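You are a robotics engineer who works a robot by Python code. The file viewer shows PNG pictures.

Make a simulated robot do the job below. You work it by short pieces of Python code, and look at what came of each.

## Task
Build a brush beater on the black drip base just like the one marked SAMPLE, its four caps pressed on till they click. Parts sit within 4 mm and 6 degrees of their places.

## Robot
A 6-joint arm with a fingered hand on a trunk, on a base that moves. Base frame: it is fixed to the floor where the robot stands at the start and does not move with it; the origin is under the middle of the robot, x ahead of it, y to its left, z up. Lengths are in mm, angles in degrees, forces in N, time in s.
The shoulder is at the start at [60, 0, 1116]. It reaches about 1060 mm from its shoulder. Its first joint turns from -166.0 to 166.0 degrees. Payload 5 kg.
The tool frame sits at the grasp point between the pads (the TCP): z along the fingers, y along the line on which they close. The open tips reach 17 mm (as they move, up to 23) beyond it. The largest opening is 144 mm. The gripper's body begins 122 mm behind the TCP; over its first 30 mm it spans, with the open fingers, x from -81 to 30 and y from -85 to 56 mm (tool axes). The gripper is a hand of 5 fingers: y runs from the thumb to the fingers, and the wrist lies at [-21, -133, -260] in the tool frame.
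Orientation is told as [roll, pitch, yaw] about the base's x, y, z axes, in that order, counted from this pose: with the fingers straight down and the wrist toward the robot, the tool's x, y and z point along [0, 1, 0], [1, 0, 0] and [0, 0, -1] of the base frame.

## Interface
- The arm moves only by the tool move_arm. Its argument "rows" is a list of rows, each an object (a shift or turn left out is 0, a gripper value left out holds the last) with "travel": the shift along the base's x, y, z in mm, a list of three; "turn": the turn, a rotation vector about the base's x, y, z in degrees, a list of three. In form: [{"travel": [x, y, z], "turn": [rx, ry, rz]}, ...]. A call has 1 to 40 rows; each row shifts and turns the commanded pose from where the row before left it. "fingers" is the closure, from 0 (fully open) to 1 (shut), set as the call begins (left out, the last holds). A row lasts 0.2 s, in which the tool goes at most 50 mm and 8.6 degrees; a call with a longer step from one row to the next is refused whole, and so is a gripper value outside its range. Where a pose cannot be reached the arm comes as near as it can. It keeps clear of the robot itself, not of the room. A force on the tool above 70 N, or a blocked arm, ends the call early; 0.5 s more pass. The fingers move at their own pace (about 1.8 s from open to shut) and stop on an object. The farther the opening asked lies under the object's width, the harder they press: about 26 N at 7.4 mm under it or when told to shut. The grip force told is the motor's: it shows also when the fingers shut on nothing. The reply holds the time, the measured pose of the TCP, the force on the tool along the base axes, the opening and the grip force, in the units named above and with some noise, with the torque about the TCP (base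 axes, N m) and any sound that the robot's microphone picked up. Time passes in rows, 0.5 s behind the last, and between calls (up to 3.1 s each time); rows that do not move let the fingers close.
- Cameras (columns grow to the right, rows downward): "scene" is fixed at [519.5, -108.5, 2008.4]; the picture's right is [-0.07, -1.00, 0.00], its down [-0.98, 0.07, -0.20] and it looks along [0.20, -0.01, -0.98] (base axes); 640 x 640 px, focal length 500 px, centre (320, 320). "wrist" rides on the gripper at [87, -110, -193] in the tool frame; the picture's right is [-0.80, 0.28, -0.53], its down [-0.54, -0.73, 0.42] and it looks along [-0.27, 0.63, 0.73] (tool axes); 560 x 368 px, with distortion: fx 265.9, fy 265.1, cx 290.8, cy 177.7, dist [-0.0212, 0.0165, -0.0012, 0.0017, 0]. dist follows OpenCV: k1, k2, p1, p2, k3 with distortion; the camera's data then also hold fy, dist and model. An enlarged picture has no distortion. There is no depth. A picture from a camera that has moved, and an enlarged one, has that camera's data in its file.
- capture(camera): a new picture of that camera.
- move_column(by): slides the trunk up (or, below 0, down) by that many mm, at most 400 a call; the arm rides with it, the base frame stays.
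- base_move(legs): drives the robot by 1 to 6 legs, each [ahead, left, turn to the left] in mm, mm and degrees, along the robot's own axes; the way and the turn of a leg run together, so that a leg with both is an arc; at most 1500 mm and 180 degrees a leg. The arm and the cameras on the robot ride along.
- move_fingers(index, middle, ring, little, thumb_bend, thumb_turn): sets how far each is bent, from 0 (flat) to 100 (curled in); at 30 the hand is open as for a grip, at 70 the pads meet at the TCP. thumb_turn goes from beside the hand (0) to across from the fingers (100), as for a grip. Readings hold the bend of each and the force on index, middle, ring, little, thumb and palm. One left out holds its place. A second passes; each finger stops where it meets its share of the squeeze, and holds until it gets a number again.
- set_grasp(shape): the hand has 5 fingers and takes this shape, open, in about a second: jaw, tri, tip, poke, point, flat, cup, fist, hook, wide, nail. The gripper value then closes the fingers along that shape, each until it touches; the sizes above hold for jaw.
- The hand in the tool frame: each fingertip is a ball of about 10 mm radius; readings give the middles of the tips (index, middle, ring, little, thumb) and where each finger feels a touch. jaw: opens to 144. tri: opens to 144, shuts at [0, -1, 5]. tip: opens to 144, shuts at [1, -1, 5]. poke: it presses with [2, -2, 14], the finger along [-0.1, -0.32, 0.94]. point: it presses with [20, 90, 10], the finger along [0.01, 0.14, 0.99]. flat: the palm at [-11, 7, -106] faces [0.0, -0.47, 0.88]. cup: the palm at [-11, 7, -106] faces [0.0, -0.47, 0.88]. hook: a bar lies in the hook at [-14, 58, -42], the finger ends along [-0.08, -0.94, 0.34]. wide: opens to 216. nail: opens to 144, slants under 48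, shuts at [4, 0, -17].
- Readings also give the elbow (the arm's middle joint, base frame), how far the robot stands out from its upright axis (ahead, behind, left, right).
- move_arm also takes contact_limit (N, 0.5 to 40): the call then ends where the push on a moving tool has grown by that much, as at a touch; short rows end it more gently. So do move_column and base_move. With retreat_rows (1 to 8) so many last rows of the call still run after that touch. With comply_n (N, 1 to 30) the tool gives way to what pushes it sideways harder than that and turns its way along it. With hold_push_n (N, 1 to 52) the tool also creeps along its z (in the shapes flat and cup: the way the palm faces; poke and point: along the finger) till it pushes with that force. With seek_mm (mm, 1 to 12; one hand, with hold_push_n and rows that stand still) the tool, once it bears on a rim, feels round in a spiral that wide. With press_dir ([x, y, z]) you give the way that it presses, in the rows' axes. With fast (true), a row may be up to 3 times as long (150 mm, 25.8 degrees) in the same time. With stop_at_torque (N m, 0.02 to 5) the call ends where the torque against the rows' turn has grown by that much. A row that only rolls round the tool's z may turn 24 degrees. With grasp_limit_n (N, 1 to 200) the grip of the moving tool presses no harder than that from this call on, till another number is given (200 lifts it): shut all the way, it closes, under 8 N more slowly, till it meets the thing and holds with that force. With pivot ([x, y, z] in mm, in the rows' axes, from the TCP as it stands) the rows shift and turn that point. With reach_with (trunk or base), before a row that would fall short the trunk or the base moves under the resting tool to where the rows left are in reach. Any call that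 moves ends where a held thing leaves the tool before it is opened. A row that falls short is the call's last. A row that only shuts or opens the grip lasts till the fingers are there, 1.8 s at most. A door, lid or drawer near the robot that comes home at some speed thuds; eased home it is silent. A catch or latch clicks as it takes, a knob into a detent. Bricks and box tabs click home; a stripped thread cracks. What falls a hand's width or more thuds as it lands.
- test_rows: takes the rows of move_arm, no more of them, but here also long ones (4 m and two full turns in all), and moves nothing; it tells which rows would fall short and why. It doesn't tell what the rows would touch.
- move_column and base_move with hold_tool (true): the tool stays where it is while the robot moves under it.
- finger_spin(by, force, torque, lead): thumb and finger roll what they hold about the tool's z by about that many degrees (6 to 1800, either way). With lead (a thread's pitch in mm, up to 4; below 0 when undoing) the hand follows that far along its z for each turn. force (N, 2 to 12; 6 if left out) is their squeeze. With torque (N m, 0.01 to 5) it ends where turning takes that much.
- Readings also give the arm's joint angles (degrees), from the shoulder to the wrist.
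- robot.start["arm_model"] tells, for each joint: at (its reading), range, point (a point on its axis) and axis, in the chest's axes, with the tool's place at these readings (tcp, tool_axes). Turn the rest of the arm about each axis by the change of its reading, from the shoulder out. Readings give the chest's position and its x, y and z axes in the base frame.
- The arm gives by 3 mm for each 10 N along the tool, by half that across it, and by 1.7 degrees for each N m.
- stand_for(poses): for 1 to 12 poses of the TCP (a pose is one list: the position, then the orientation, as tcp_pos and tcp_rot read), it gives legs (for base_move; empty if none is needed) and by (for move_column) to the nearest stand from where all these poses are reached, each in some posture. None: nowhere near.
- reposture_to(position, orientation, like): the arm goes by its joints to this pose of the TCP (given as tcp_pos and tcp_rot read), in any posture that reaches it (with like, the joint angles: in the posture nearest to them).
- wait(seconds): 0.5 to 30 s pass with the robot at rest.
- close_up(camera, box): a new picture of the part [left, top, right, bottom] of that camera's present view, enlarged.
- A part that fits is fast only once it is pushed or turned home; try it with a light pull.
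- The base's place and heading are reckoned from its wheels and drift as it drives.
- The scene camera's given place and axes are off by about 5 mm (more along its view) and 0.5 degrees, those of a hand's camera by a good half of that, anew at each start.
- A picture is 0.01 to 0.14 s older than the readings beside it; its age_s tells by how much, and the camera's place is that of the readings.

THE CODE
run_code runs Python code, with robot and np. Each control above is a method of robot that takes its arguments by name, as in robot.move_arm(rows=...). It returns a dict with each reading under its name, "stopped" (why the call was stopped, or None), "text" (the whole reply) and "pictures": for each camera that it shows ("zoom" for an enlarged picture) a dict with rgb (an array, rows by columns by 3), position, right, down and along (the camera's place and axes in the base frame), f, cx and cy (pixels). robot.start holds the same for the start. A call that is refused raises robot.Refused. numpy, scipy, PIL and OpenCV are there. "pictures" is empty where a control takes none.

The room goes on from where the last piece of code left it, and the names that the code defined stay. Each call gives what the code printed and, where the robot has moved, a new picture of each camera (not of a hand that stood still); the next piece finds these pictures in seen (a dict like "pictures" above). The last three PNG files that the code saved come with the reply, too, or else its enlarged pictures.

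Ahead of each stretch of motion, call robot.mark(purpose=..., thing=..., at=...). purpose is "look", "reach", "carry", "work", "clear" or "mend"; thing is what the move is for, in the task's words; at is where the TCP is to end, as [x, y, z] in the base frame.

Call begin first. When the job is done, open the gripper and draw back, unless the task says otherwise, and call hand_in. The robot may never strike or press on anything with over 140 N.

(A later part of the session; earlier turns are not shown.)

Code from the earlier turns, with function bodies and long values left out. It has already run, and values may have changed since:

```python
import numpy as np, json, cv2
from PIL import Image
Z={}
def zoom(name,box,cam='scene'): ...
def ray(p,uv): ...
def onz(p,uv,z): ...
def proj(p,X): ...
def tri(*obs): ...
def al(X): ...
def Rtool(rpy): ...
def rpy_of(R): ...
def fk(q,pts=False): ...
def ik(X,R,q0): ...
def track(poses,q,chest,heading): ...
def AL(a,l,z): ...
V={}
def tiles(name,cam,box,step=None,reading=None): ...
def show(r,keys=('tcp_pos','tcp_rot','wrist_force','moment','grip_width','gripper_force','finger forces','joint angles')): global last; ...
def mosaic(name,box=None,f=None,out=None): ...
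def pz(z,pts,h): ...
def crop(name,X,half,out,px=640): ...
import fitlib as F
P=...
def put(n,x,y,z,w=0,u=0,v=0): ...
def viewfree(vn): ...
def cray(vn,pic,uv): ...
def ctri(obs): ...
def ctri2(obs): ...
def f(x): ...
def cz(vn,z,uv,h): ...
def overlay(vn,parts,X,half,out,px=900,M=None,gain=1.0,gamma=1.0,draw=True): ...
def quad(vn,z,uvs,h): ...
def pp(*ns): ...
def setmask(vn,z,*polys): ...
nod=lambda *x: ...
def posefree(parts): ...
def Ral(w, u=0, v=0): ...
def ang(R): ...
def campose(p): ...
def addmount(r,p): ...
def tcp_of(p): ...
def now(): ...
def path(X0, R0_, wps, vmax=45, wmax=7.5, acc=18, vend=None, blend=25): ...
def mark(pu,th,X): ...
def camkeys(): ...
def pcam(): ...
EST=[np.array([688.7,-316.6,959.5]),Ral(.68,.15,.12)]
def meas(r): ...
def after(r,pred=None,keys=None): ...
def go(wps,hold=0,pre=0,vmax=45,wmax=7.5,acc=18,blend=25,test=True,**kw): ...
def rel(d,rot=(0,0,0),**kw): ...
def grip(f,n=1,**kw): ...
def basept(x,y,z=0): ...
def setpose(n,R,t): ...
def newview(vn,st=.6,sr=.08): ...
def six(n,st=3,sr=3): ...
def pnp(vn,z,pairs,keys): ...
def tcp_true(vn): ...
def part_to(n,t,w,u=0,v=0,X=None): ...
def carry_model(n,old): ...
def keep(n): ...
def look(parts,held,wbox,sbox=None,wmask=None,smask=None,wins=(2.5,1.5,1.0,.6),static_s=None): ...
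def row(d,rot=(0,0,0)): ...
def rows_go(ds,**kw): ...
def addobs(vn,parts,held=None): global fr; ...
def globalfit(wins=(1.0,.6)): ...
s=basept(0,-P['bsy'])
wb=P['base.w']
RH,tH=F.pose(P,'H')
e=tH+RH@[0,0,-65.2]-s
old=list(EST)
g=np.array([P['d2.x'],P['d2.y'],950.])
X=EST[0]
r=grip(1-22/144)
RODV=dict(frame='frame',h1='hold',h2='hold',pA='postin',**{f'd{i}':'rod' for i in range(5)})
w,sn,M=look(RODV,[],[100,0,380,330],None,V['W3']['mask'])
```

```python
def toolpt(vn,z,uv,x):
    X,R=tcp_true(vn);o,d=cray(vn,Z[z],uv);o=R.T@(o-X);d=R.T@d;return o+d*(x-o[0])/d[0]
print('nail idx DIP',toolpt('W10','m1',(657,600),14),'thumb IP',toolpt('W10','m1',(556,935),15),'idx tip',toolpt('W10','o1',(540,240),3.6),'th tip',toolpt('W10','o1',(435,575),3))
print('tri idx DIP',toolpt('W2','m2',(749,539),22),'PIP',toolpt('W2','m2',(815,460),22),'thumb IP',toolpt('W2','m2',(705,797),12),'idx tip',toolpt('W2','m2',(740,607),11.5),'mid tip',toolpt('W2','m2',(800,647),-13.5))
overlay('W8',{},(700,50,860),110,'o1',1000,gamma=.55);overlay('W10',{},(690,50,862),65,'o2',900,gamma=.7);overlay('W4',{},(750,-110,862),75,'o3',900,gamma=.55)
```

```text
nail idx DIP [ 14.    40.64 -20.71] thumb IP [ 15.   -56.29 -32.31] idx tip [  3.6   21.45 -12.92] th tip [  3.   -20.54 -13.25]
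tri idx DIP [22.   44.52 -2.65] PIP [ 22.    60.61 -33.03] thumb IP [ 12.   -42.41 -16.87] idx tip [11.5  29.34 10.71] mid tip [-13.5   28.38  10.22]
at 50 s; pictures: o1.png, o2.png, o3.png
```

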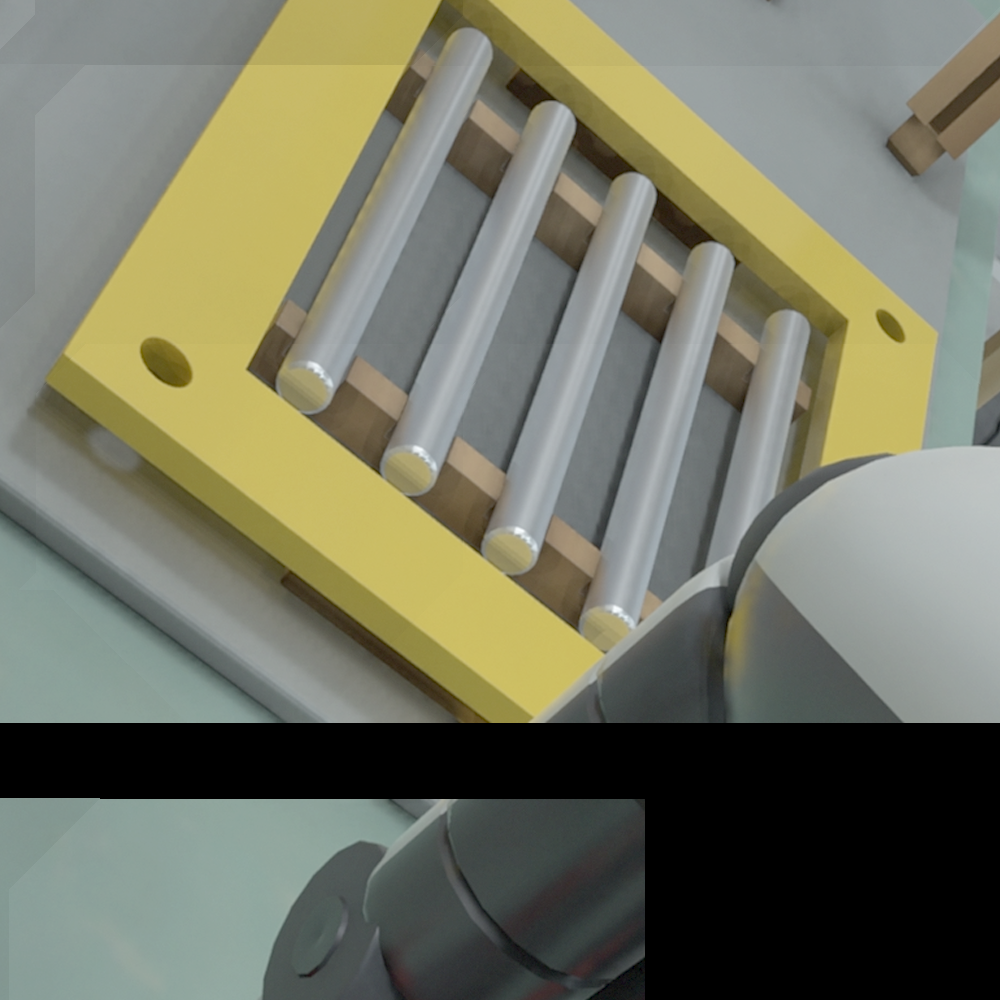

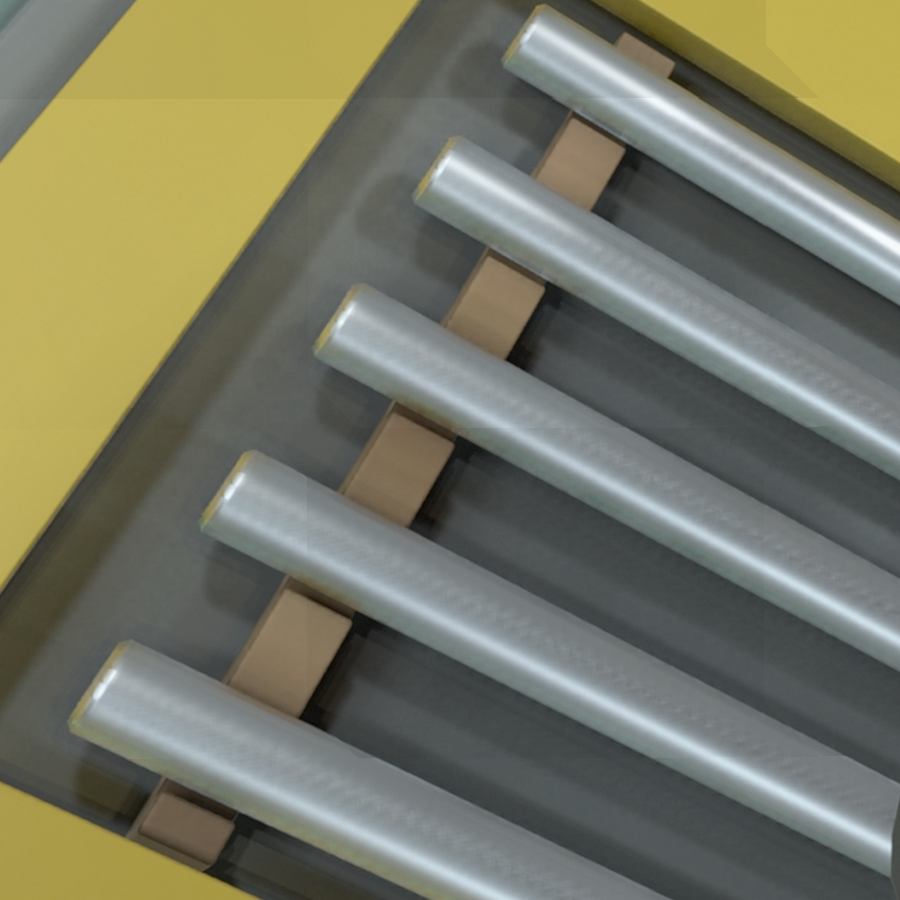

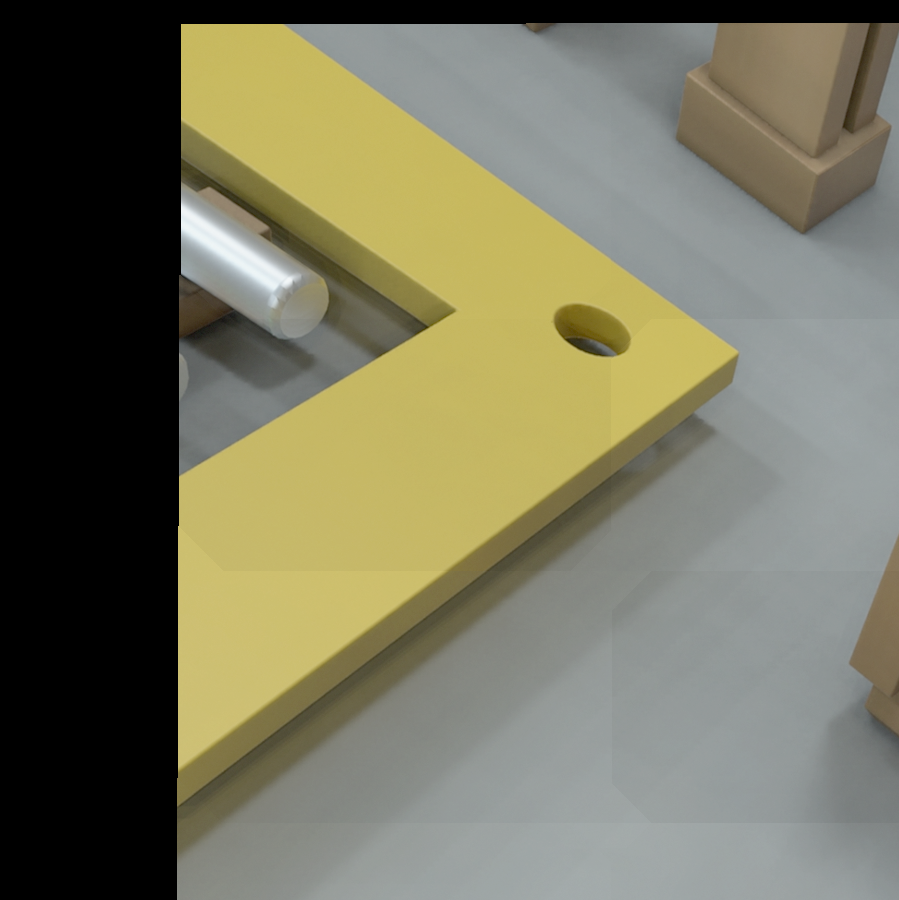

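```python
X,R=tcp_true('W5')
for n,a,b in [('DIP',(866,164),(113,296)),('PIP',(949,56),(20,268))]:
    Xp,e=ctri([('W5','m5',a),('S5','ms5',b)]);print(n,R.T@(Xp-X),e.round(1))
def sphere(vn,tip,r,out):
    X,R=tcp_true(vn);C=X+R@np.array(tip);overlay(vn,{},C,25,out,700,gamma=.5);q=Z[out];cam=F.camera(P,V,vn);x,z=F.pn(cam,C[None])
    im=np.array(Image.open(out+'.png'));u=C-cam[1];u/=np.linalg.norm(u);a=np.cross(u,[0,0,1]);a/=np.linalg.norm(a);b=np.cross(u,a);t=np.linspace(0,6.28,60)
    for pt in F.pn(cam,C+r*(np.outer(np.cos(t),a)+np.outer(np.sin(t),b)))[0]*q['f']+[q['cx'],q['cy']]: cv2.circle(im,tuple(pt.round().astype(int)),2,(0,255,255),-1)
    Image.fromarray(im).save(out+'.png')
sphere('W2',[11.5,27.3,5.7],10,'o1');sphere('W10',[3,-22,-17.6],11,'o2')
overlay('Sh0',{},tcp_true('W1')[0]+[30,0,10],120,'o3',1000,gamma=.7)
```

```text
DIP [ 25.22  19.95 -12.92] [ 0.1 -0.1 -0.  -0.1  0.1  0. ]
PIP [ 27.75  34.63 -44.62] [-0.3  0.1  0.   0.3 -0.1 -0. ]
at 50 s; pictures: o1.png, o2.png, o3.png
```

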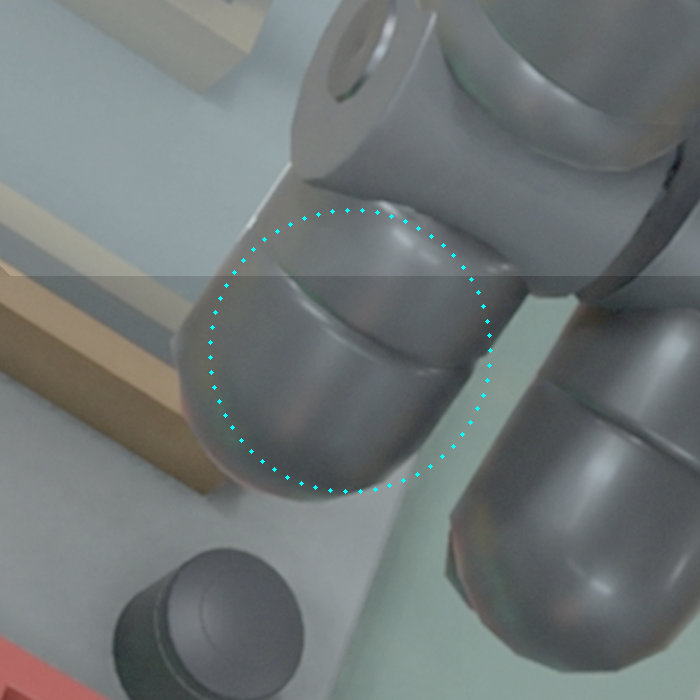

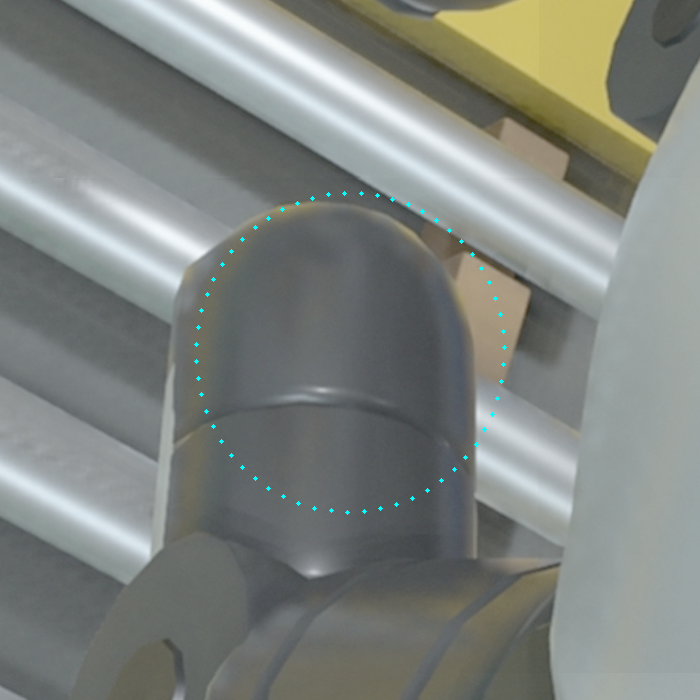

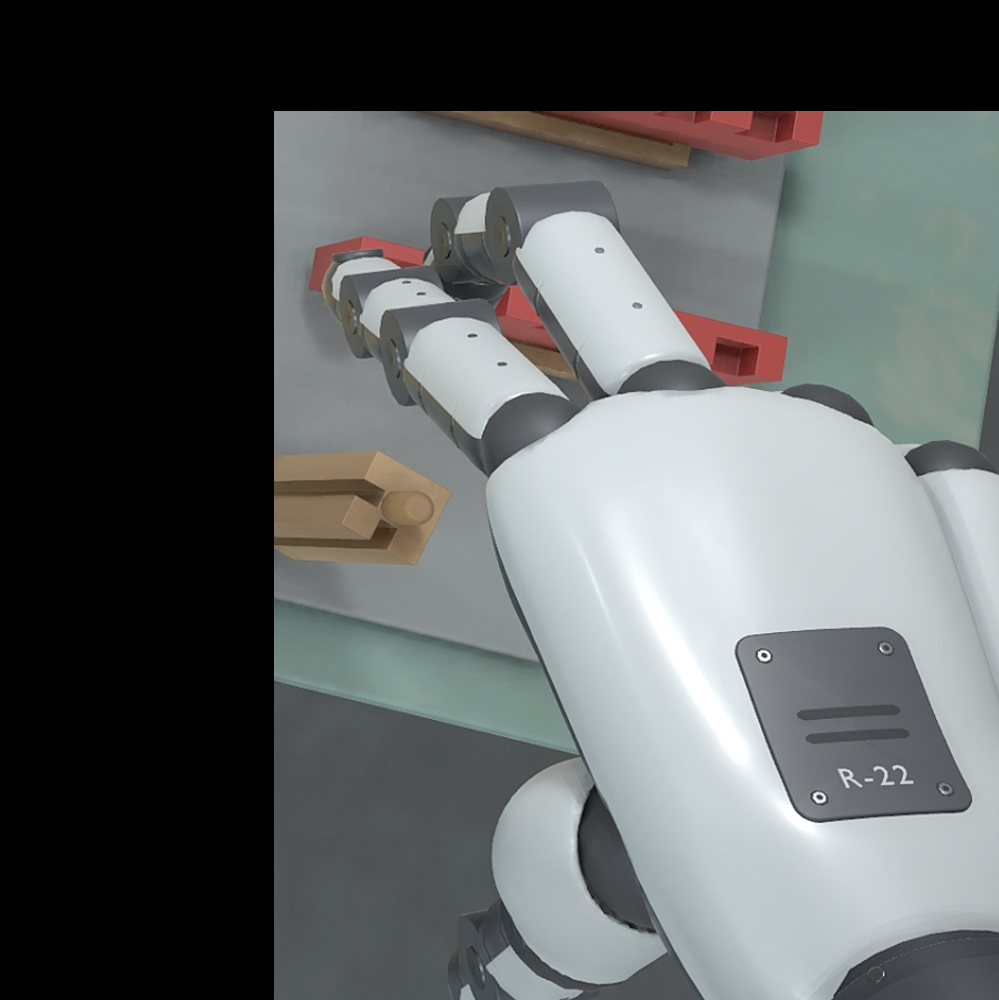

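```python
overlay('W10',{},(690,50,862),65,'o2',900,gamma=.7);overlay('S0',{},(690,50,862),50,'o1',900,gamma=.7);overlay('W8',{},(700,50,860),110,'o3',1000,gamma=.55)
print(cz('W8','o3',(281,583),853.2),cz('W8','o3',(460,720),853.2),cz('W8','o3',(506,86),853.2),cz('W8','o3',(734,266),853.2))
```

```text
[735.18 110.33 853.2 ] [688.43 110.12 853.2 ] [ 737.22 -110.83  853.2 ] [ 655.88 -120.49  853.2 ]
at 50 s; pictures: o2.png, o1.png, o3.png
```

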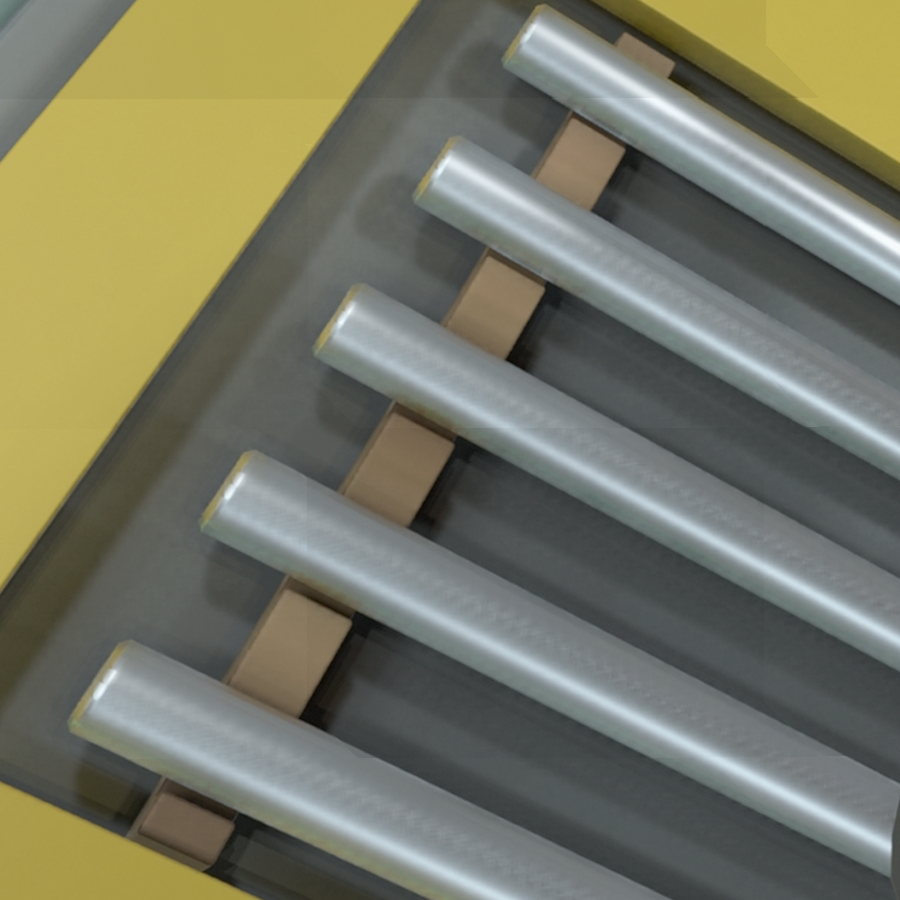

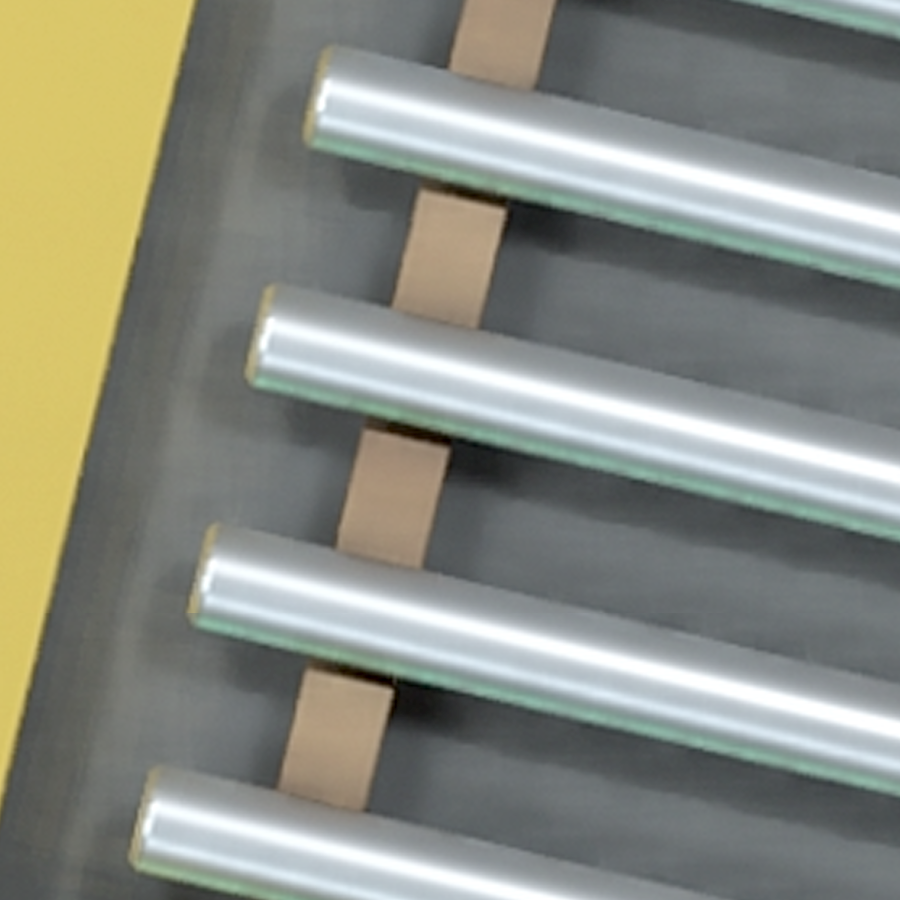

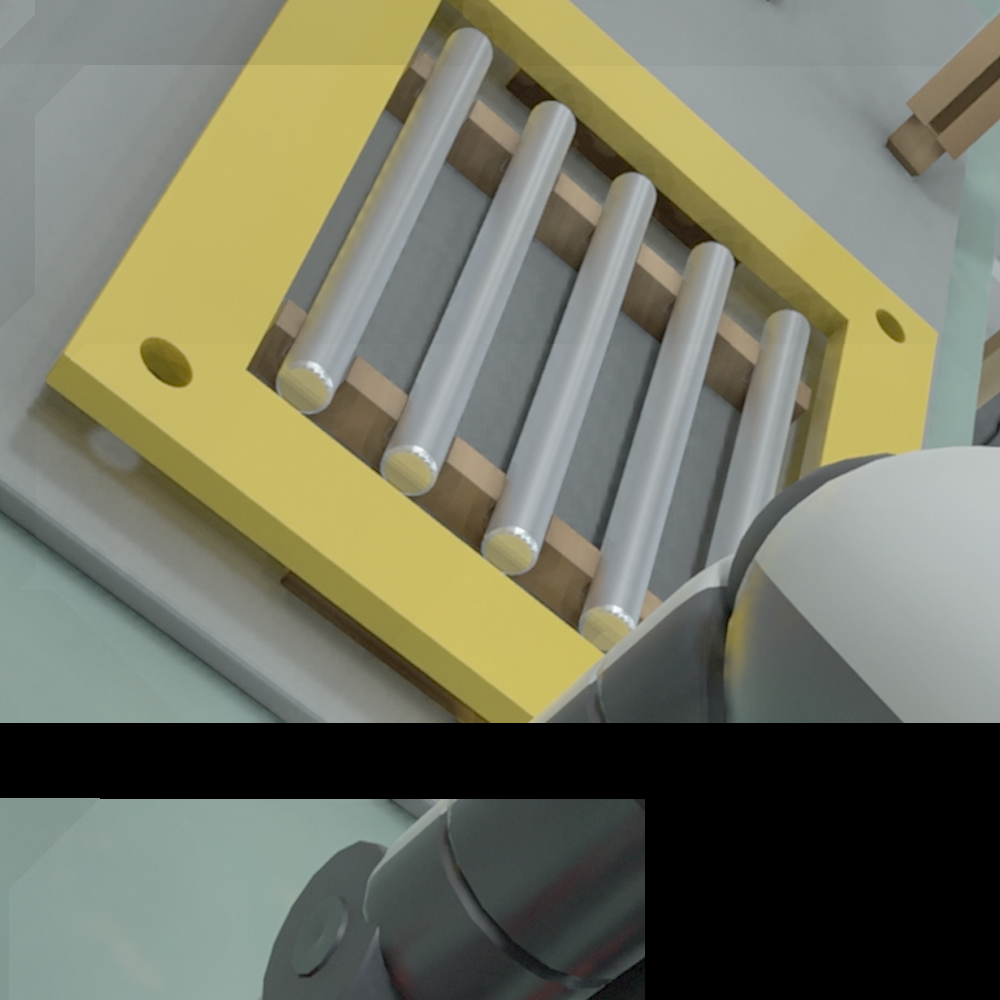

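```python
for a,b in [((421,190),(492,255)),((507,209),(545,287)),((366,429),(397,413)),((451,447),(455,444)),((310,669),(289,587)),((394,688),(352,618))]:
    X,e=ctri([('S0','o1',a),('W10','o2',b)]);print(X,np.abs(e).max().round(2))
zt=X[2]
for uv in [(138,828),(210,865),(167,793),(235,830),(624,33),(674,66)]: print(cz('W10','o2',uv,zt))
pp('frame')
```

```text
[716.68  59.92 867.53] 0.09
[717.29  50.37 865.68] 0.14
[689.34  59.51 866.61] 0.08
[689.95  50.05 865.05] 0.07
[661.99  59.37 867.02] 0.12
[662.46  50.   865.52] 0.23
[629.87  59.59 865.52]
[629.52  49.85 865.52]
[634.6   58.84 865.52]
[634.11  49.38 865.52]
[763.28  60.47 865.52]
[763.    50.69 865.52]
frame [696.77  -4.95 873.01   0.48   0.     0.  ]
at 50 s; pictures: none, as the robot has not moved
```

```python
TOFF=np.array([.7,.1,2.6])
def tipsw(r=None):
    r=r or last;return np.array([EST[0]+EST[1]@(np.array(t)+TOFF) for t in r['fingertips']])[[0,1,4]]
mark('reach','first rod',(725.6,-5.4,883))
r=after(robot.set_grasp(shape='tri'))
r=go([((725.6,-5.4,925),Ral(.45)),((725.6,-5.4,896),Ral(.45))],acc=6,hold=3,fingers=1-5/144);print(r['fingertips']);print(tipsw())
w,sn,M=look(RODV,[],[100,0,340,330],None,V['W4']['mask']);print(tipsw());overlay(w,RODV,(725,15,875),60,'o1',900,M,gamma=.7)
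```

```text
t 51.0 stopped: None al [697.1   -4.85 951.2 ] wrist_force [-0.4, -0.8, 0.4] | moment [-0.01, -0.02, 0.01] | grip_width 135.5 | gripper_force 0.1 | finger forces [0.1, 0.0, 0.1, 0.0, 0.0, 0.0] | joint angles [41.1, -15.5, 0.0, 129.5, 16.3, 39.7, -52.1]
   meas [697.02  -5.05 950.2 ] [ 0.44  0.44 -0.11] chest z 990.0
t 53.6 stopped: None al [728.03  -4.47 895.5 ] wrist_force [0.1, 0.3, -0.2] | moment [0.05, -0.01, 0.01] | grip_width 6.3 | gripper_force 0.2 | finger forces [0.1, 0.0, 0.0, 0.0, 0.1, 0.0] | joint angles [38.8, -7.1, 0.0, 130.0, 24.2, 29.3, -54.3]
   extra {'mean force': [0.11, -0.12, -0.01], "joints allow a turn about the tool's z of": [0.0, -100.0]}
   meas [727.7   -5.   895.51] [ 0.46  0.01 -0.03] err [ 2.1   0.4  -0.49] [ 0.01 -0.03  0.01] chest z 990.0
[[12.6, 10.3, 4.8], [-12.8, 10.3, 5.3], [-35.6, -9.9, -80.0], [-50.8, -12.3, -89.1], [0.9, -11.0, 2.3]]
[[738.     8.38 888.12]
 [738.2  -17.02 887.62]
 [716.79  -3.49 890.61]]
W11/frame:38,0.21 W11/h1:46,0.27 W11/h2:52,0.23 W11/d0:16,1.03 W11/d1:30,0.46 W11/d2:32,0.37 W11/d3:17,0.65 W11/d4:18,0.33
W11 [ 0.5   0.09 -0.6  -0.03 -0.09 -0.1 ]
tcp by vision [728.04  -5.72 895.15] [ 0.42 -0.01 -0.06] est [727.7   -5.   895.51] [ 0.46  0.01 -0.03]
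[[738.35   7.66 887.76]
 [738.54 -17.74 887.27]
 [717.14  -4.2  890.24]]
at 54 s; pictures: scene, wrist, o1.png
```

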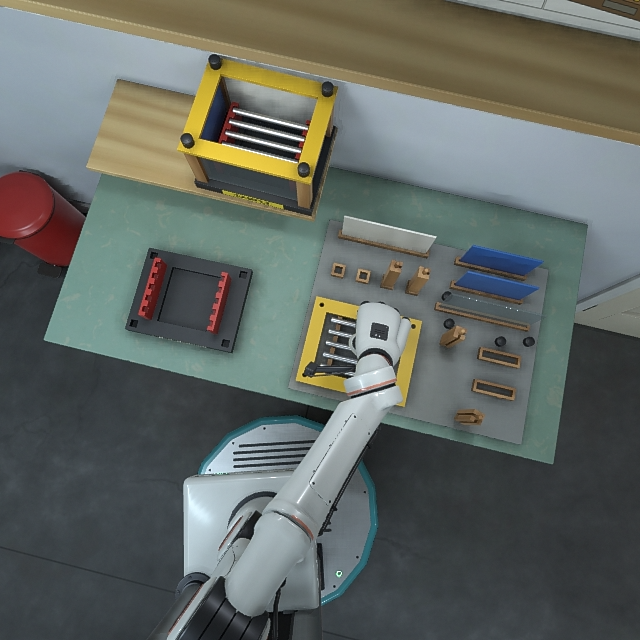

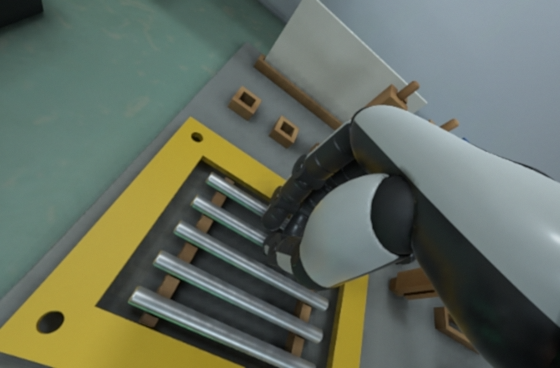

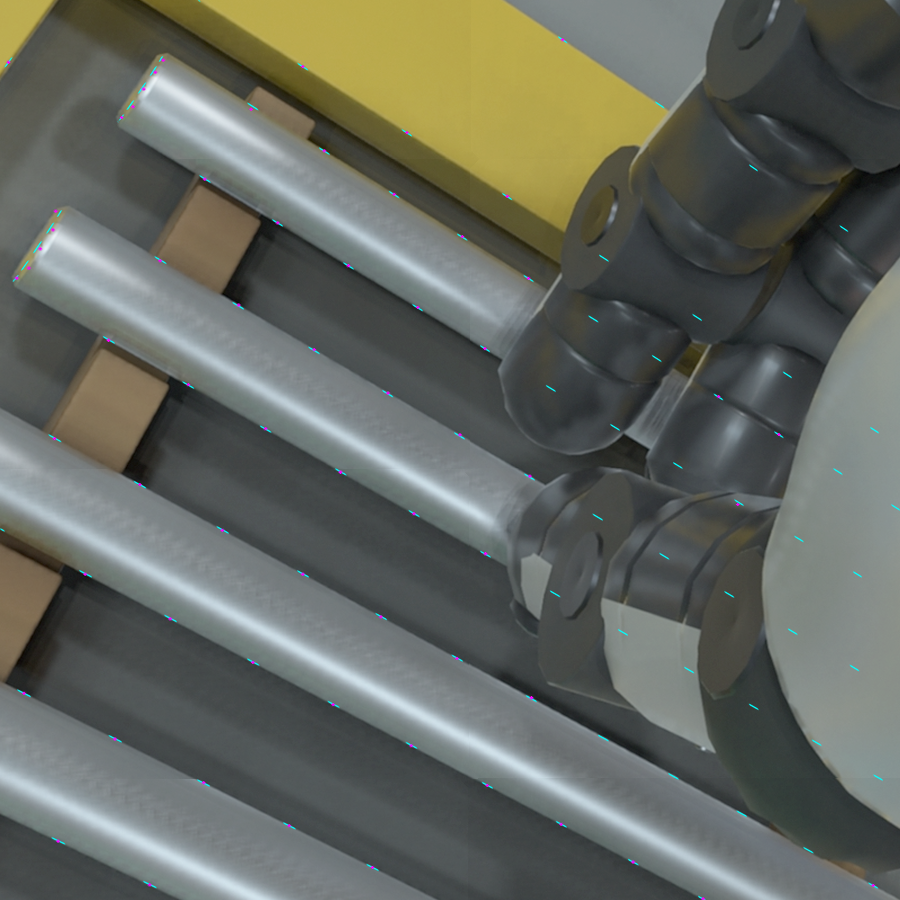

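```python
r=rows_go([[-1.5,.2,-2],[-.9,0,-2],[0,0,-2],[0,0,-2],[0,0,-2],[0,0,-2],[0,0,-2],[0,0,-1.5],[0,0,-1.5],[0,0,-1.5],[0,0,-1.5]],fingers=.935,contact_limit=10)
print(r['fingertips']);print(tipsw())
w,sn,M=look(RODV,[],[100,0,340,330],None,V['W4']['mask']);print(tipsw());overlay(w,RODV,(725,5,872),40,'o1',900,M,gamma=.7,draw=False)
```

```text
t 56.2 stopped: stopped in row 10: the force on the tool changed by as much as was asked; the commanded pose now lies on the row's line, as far along as the tool got al [725.05  -5.   887.2 ] wrist_force [-1.1, 1.4, 4.9] | moment [-0.02, -0.03, -0.04] | grip_width 8.6 | gripper_force 0.0 | finger forces [1.6, 3.8, 0.1, 0.1, 2.7, 0.0] | joint angles [39.0, -6.9, 0.0, 131.5, 27.7, 27.1, -56.8]
   extra {'touch': [[8.4, 23.1, 11.6], [-12.0, 24.3, 8.9], None, None, [4.9, -25.4, 11.2]], "joints allow a turn about the tool's z of": [0.0, -100.0], 'stopped in row 10': "the force on the tool changed by as much as was asked; the commanded pose now lies on the row's line, as far along as the tool got"}
   meas [725.29  -5.74 886.68] [ 0.27 -0.08 -0.55] err [-0.36 -0.23 11.53] [-0.07 -0.48 -0.15] chest z 990.0
[[13.1, 13.9, 5.2], [-13.1, 13.5, 5.5], [-35.7, -9.7, -79.1], [-52.1, -12.3, -87.7], [-0.8, -15.7, 3.7]]
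[[739.29   8.11 878.99]
 [739.02 -18.09 878.73]
 [709.75  -5.93 880.23]]
W12/frame:38,0.19 W12/h1:46,0.31 W12/h2:52,0.23 W12/d0:17,0.93 W12/d1:31,0.64 W12/d2:14,2.90 W12/d3:18,0.60 W12/d4:16,0.61
W12 [-0.17  0.94 -0.76 -0.08 -0.13  0.05]
tcp by vision [725.86  -5.72 885.77] [ 0.29 -0.14 -0.62] est [725.29  -5.74 886.68] [ 0.27 -0.08 -0.55]
[[739.87   8.14 878.09]
 [739.61 -18.07 877.85]
 [710.33  -5.91 879.3 ]]
at 56 s; pictures: scene, wrist, o1.png
```

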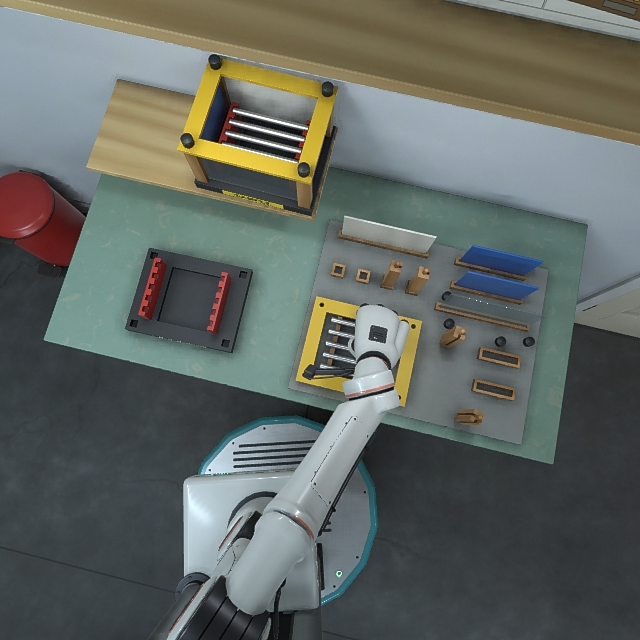

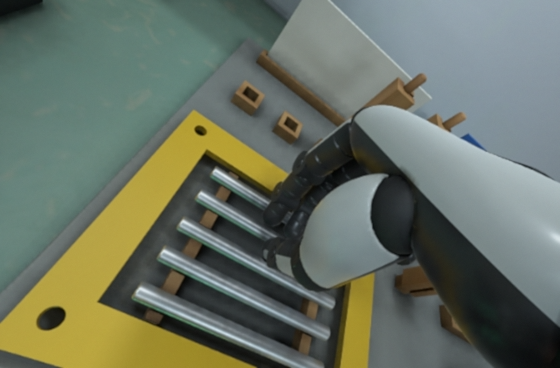

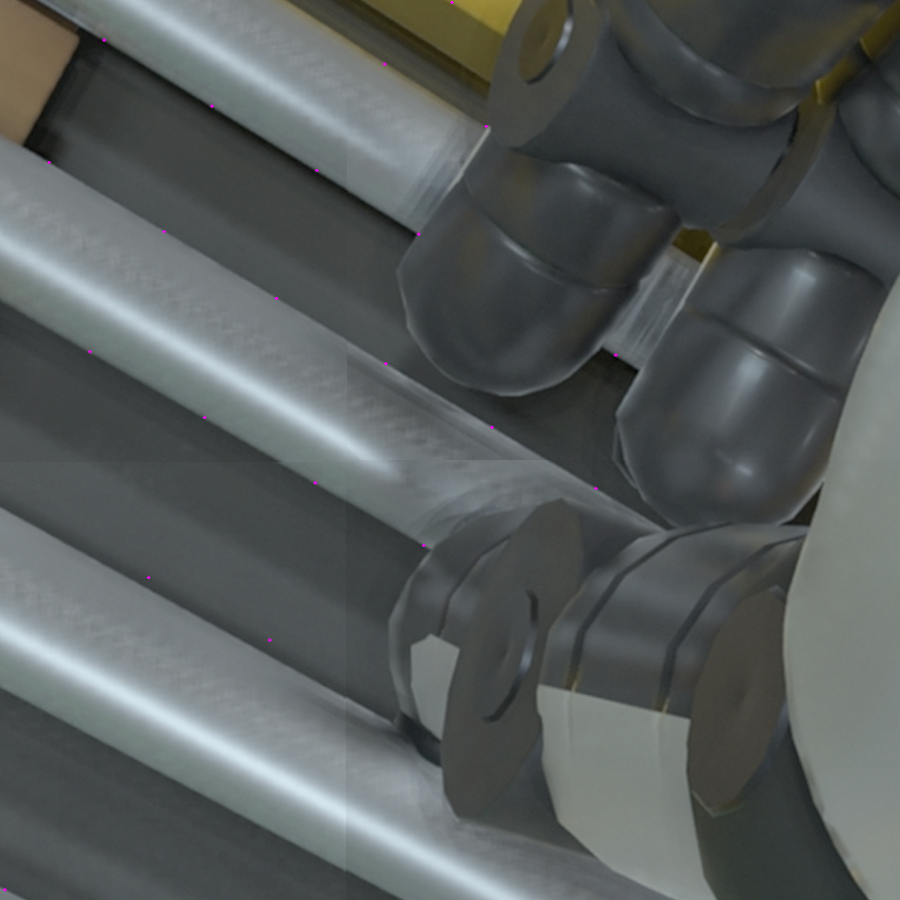

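```python
r=rows_go([[0,0,0]]*6,fingers=.957,hold_push_n=12)
print(r['fingertips']);print(tipsw())
```

```text
t 57.9 stopped: None al [725.    -6.17 884.9 ] wrist_force [-1.7, 0.9, 13.3] | moment [-0.1, -0.04, 0.02] | grip_width 6.7 | gripper_force 3.8 | finger forces [2.4, 8.0, 0.1, 0.1, 7.0, 0.1] | joint angles [38.8, -6.6, 0.0, 131.8, 27.7, 26.3, -56.7]
   extra {'mean force': [-1.43, 0.82, 9.53], 'touch': [[11.1, 9.8, 8.8], [-11.6, 12.5, 8.6], None, None, [0.4, -6.6, 9.5]], "joints allow a turn about the tool's z of": [0.0, -100.0]}
   meas [724.73  -6.65 884.04] [ 0.33 -0.48 -0.6 ] err [-1.13 -0.94 -1.73] [-0.34  0.02  0.04] chest z 990.1
[[12.1, 11.2, 5.0], [-12.0, 10.2, 3.7], [-36.0, -7.8, -87.5], [-51.6, -8.7, -96.1], [0.3, -13.7, 4.9]]
[[736.03   6.15 876.45]
 [735.16 -17.95 877.95]
 [711.2   -5.8  876.39]]
at 58 s; pictures: scene, wrist
```

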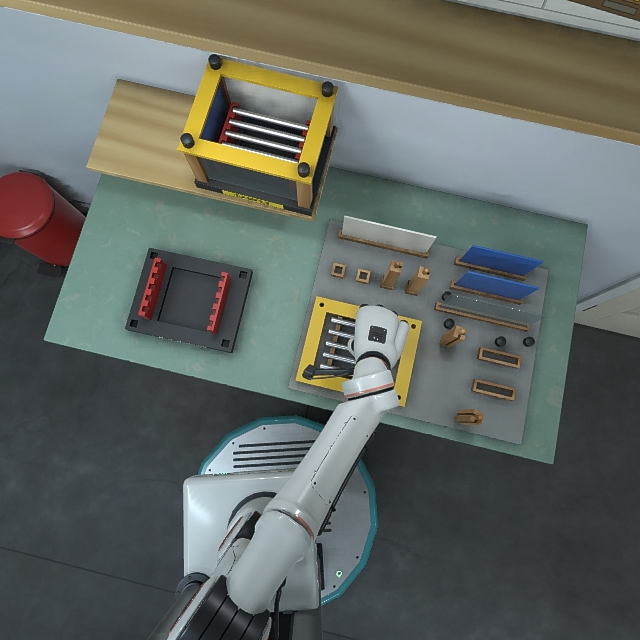

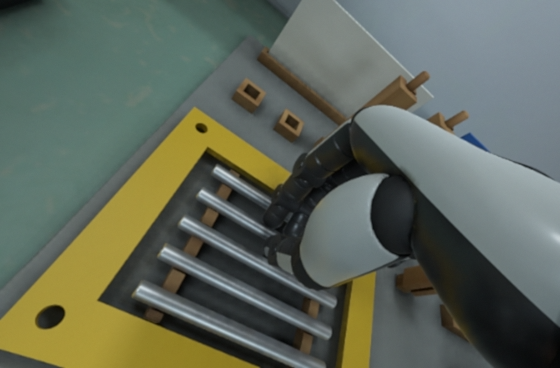

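```python
r=grip(1.0,grasp_limit_n=10);print(tipsw())
mark('carry','first rod',(716,405,930))
r=rows_go([[0,0,2],[0,0,3],[0,0,3],[0,0,3]]+[[0,0,0]]*2);print(r['fingertips']);print(tipsw())
overlay_parts=dict(RODV)
w,sn,M=look(dict(frame='frame',h1='hold',h2='hold'),[],[100,0,340,330],None,V['W4']['mask']);print(tipsw());overlay(w,RODV,(725,15,875),60,'o1',900,M,gamma=.7)
```

```text
t 58.6 stopped: None al [724.91  -6.2  885.1 ] wrist_force [-1.3, 1.4, 14.1] | moment [-0.13, -0.01, 0.02] | grip_width 7.7 | gripper_force 5.5 | finger forces [0.3, 9.4, 0.1, 0.0, 7.3, 0.1] | joint angles [38.8, -6.7, 0.0, 131.8, 27.6, 26.3, -56.6]
   extra {'mean force': [-2.13, 0.59, 13.3], 'touch': [None, [-12.0, 13.3, 8.4], None, None, [0.1, -5.4, 8.8]], "joints allow a turn about the tool's z of": [0.0, -100.0]}
   meas [724.65  -6.61 884.26] [ 0.36 -0.56 -0.61] err [-0.08  0.04  0.22] [-0.08 -0.01  0.02] chest z 990.1
   tips [[12.3, 13.5, 4.5], [-12.0, 10.2, 3.7], [-34.6, -8.0, -87.0], [-52.6, -9.7, -94.5], [0.3, -13.7, 4.9]]
[[738.28   6.39 877.08]
 [735.12 -17.93 878.06]
 [711.16  -5.78 876.5 ]]
t 60.3 stopped: None al [723.63  -5.14 888.9 ] wrist_force [-0.8, 0.2, 0.6] | moment [0.05, -0.01, -0.01] | grip_width 4.7 | gripper_force 6.1 | finger forces [0.0, 1.0, 0.0, 0.1, 0.8, 0.0] | joint angles [38.8, -7.0, 0.0, 131.1, 25.4, 27.9, -55.2]
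   extra {'mean force': [0.32, -0.37, 0.88], 'touch': [None, [-6.9, 4.7, 15.4], None, None, [0.3, -2.7, 12.7]], "joints allow a turn about the tool's z of": [0.0, -100.0]}
   meas [723.8   -5.97 887.87] [ 0.34 -0.29 -0.03] err [-0.89  0.66 -7.28] [ 0.23  0.58 -0.01] chest z 990.0
[[11.7, 9.9, 5.0], [-13.0, 9.7, 5.2], [-34.6, -8.0, -87.0], [-52.1, -9.8, -93.8], [0.0, -7.7, 2.0]]
[[733.73   6.45 880.21]
 [733.68 -18.25 880.13]
 [716.2   -5.34 883.26]]
W13/frame:40,0.17 W13/h1:46,0.32 W13/h2:52,0.28
W13 [ 0.32  1.12  0.69 -0.03 -0.07  0.02]
tcp by vision [724.58  -5.75 887.72] [ 0.4  -0.3  -0.02] est [723.8   -5.97 887.87] [ 0.34 -0.29 -0.03]
[[734.49   6.68 880.05]
 [734.47 -18.02 879.99]
 [716.97  -5.13 883.11]]
at 60 s; pictures: scene, wrist, o1.png
```

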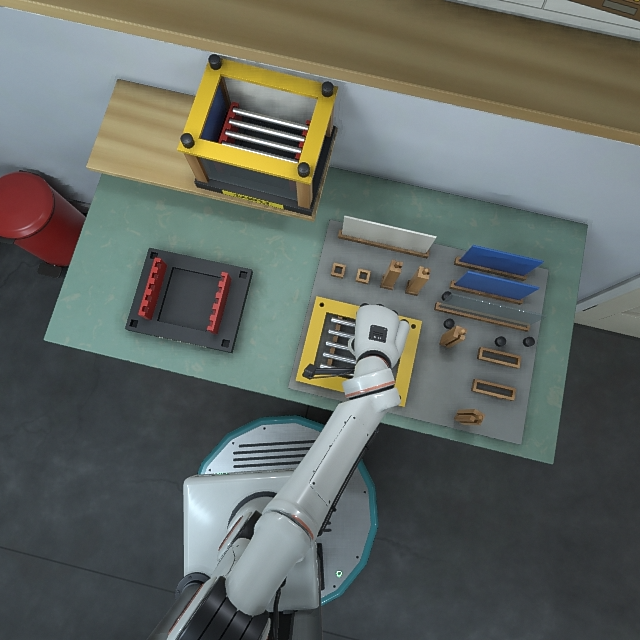

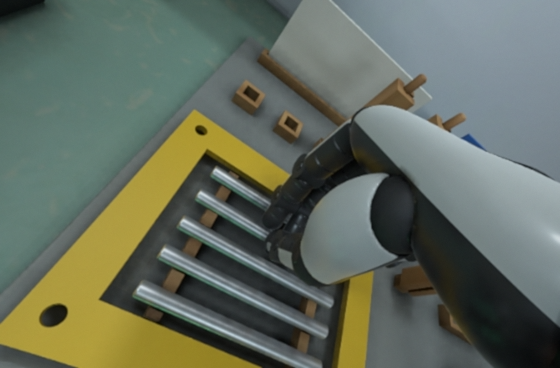

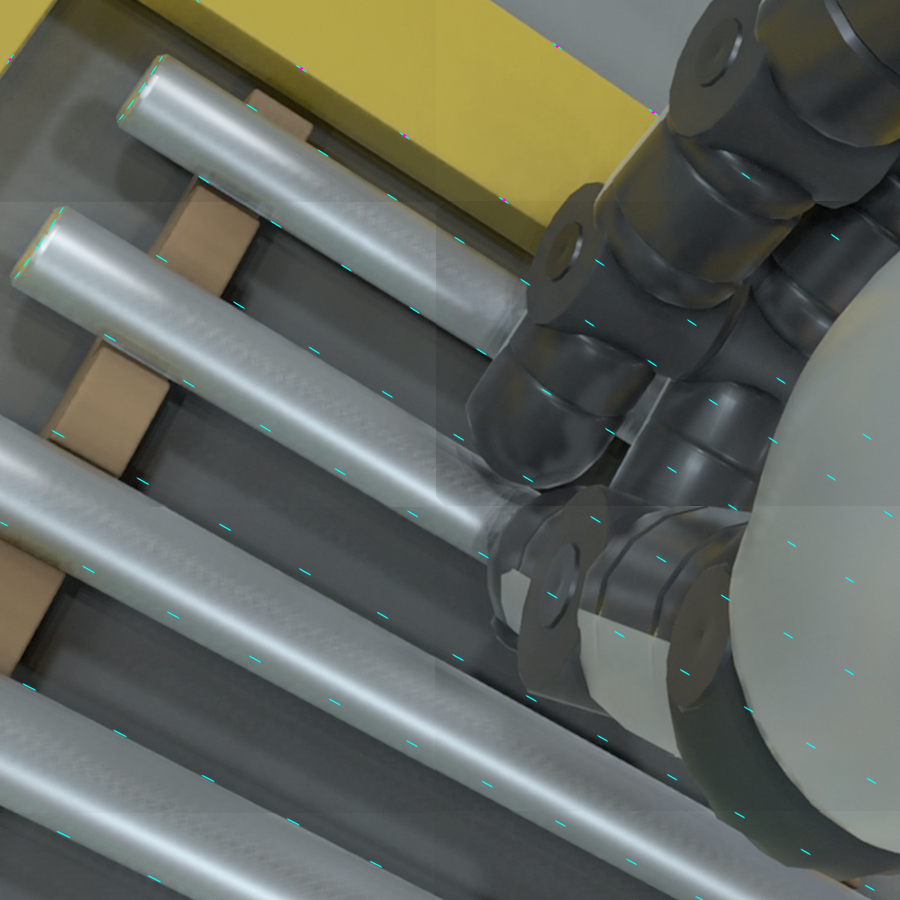

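```python
print('middle DIP',toolpt('W10','m1',(718,718),-1))
pp('pA','pB','pC','pD','base')
def postgrip(n,w):
    R=Ral(w);return np.array([P[n+'.x'],P[n+'.y'],P[n+'.z']-15])-R@(np.array([.5,-.5,5])+TOFF),R
gC,RC=postgrip('pC',P['pC.w']+90);print(gC)
mark('reach','first post',gC)
X=EST[0]
r=go([(X+[0,0,60],EST[1]),((745,-90,1045),Ral(-3)),(gC+[0,0,70],RC)],acc=14,blend=40,fingers=.72,grasp_limit_n=200)
r=after(robot.set_grasp(shape='tip'));print(r['fingertips'])
r=go([(gC+[0,0,45],RC)],hold=5,fingers=.72);print(r['fingertips'])
TP=dict(frame='frame',pA='postin',pB='postin',pC='post',h2='hold',bl1='short',bl2='short',white='long')
w,sn,M=look(TP,[],[100,0,380,330],None,V['W3']['mask']);mosaic(w,out='m1');print(tipsw())
```

```text
middle DIP [ -1.     1.14 -43.62]
pA [872.08 -33.53 989.04   0.57   0.     0.  ]
pB [872.6  -93.57 988.98   0.54   0.     0.  ]
pC [ 765.43 -191.88  988.17  -96.68    0.      0.  ]
pD [ 606.2  -257.36  988.18  164.25    0.      0.  ]
base [718.37 405.44 870.96   1.66   0.     0.  ]
[ 765.69 -193.12  980.77]
t 63.3 stopped: None al [ 766.85 -192.65 1051.6 ] wrist_force [-0.7, 0.0, -0.4] | moment [-0.01, 0.0, -0.01] | grip_width 40.2 | gripper_force 0.0 | finger forces [0.1, 0.0, 0.0, 0.0, 0.1, 0.1] | joint angles [56.6, 4.8, 0.0, 94.6, 8.8, 59.4, -58.9]
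   extra {"joints allow a turn about the tool's z of": [140.0, -80.0]}
   meas [ 765.91 -192.83 1050.97] [-6.78  0.13 -0.01] err [0.22 0.29 0.21] [ 0.13 -0.01 -0.1 ] chest z 990.4
t 64.2 stopped: None al [ 766.91 -192.52 1051.6 ] wrist_force [0.7, 0.1, -0.3] | moment [0.02, 0.03, 0.03] | grip_width 136.6 | gripper_force 0.1 | finger forces [0.0, 0.1, 0.0, 0.0, 0.0, 0.0] | joint angles [56.5, 4.8, 0.0, 94.6, 8.8, 59.4, -58.8]
   meas [ 765.94 -192.78 1050.98] [-6.79  0.13 -0.01] chest z 990.4
[[3.2, 80.3, 5.8], [-12.7, -5.1, -62.6], [-34.8, -9.8, -78.6], [-52.1, -11.2, -88.1], [0.3, -81.3, 3.3]]
t 66.3 stopped: None al [ 766.53 -192.96 1025.6 ] wrist_force [-1.0, -0.5, 0.1] | moment [0.01, 0.01, 0.0] | grip_width 42.3 | gripper_force 0.0 | finger forces [0.0, 0.0, 0.1, 0.0, 0.0, 0.0] | joint angles [56.5, 5.2, 0.0, 97.5, 11.1, 55.7, -59.6]
   extra {'mean force': [0.24, 0.18, 0.0], "joints allow a turn about the tool's z of": [150.0, -80.0]}
   meas [ 766.8  -193.35 1025.78] [-6.83  0.15 -0.03] err [ 1.11 -0.23  0.01] [ 0.15 -0.03 -0.15] chest z 990.4
[[0.5, 29.7, 5.1], [-12.4, -5.3, -67.0], [-35.8, -9.3, -78.1], [-52.1, -11.2, -88.1], [0.5, -31.4, 4.3]]
W14/frame:32,0.27 W14/pA:79,0.42 W14/pB:49,0.47 W14/pC:61,0.21 W14/h2:17,0.16 W14/bl1:18,0.26 W14/bl2:25,0.26 W14/white:30,0.37
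W14 [-0.66  0.22 -0.49 -0.04  0.04  0.02]
tcp by vision [ 766.31 -193.62 1025.46] [-6.74  0.18  0.08] est [ 766.24 -193.24 1025.77] [-6.76  0.08 -0.02]
[[ 796.04 -195.9  1017.71]
 [ 759.87 -204.84 1089.83]
 [ 735.36 -188.73 1018.62]]
at 66 s; pictures: scene, wrist, m1.png
```

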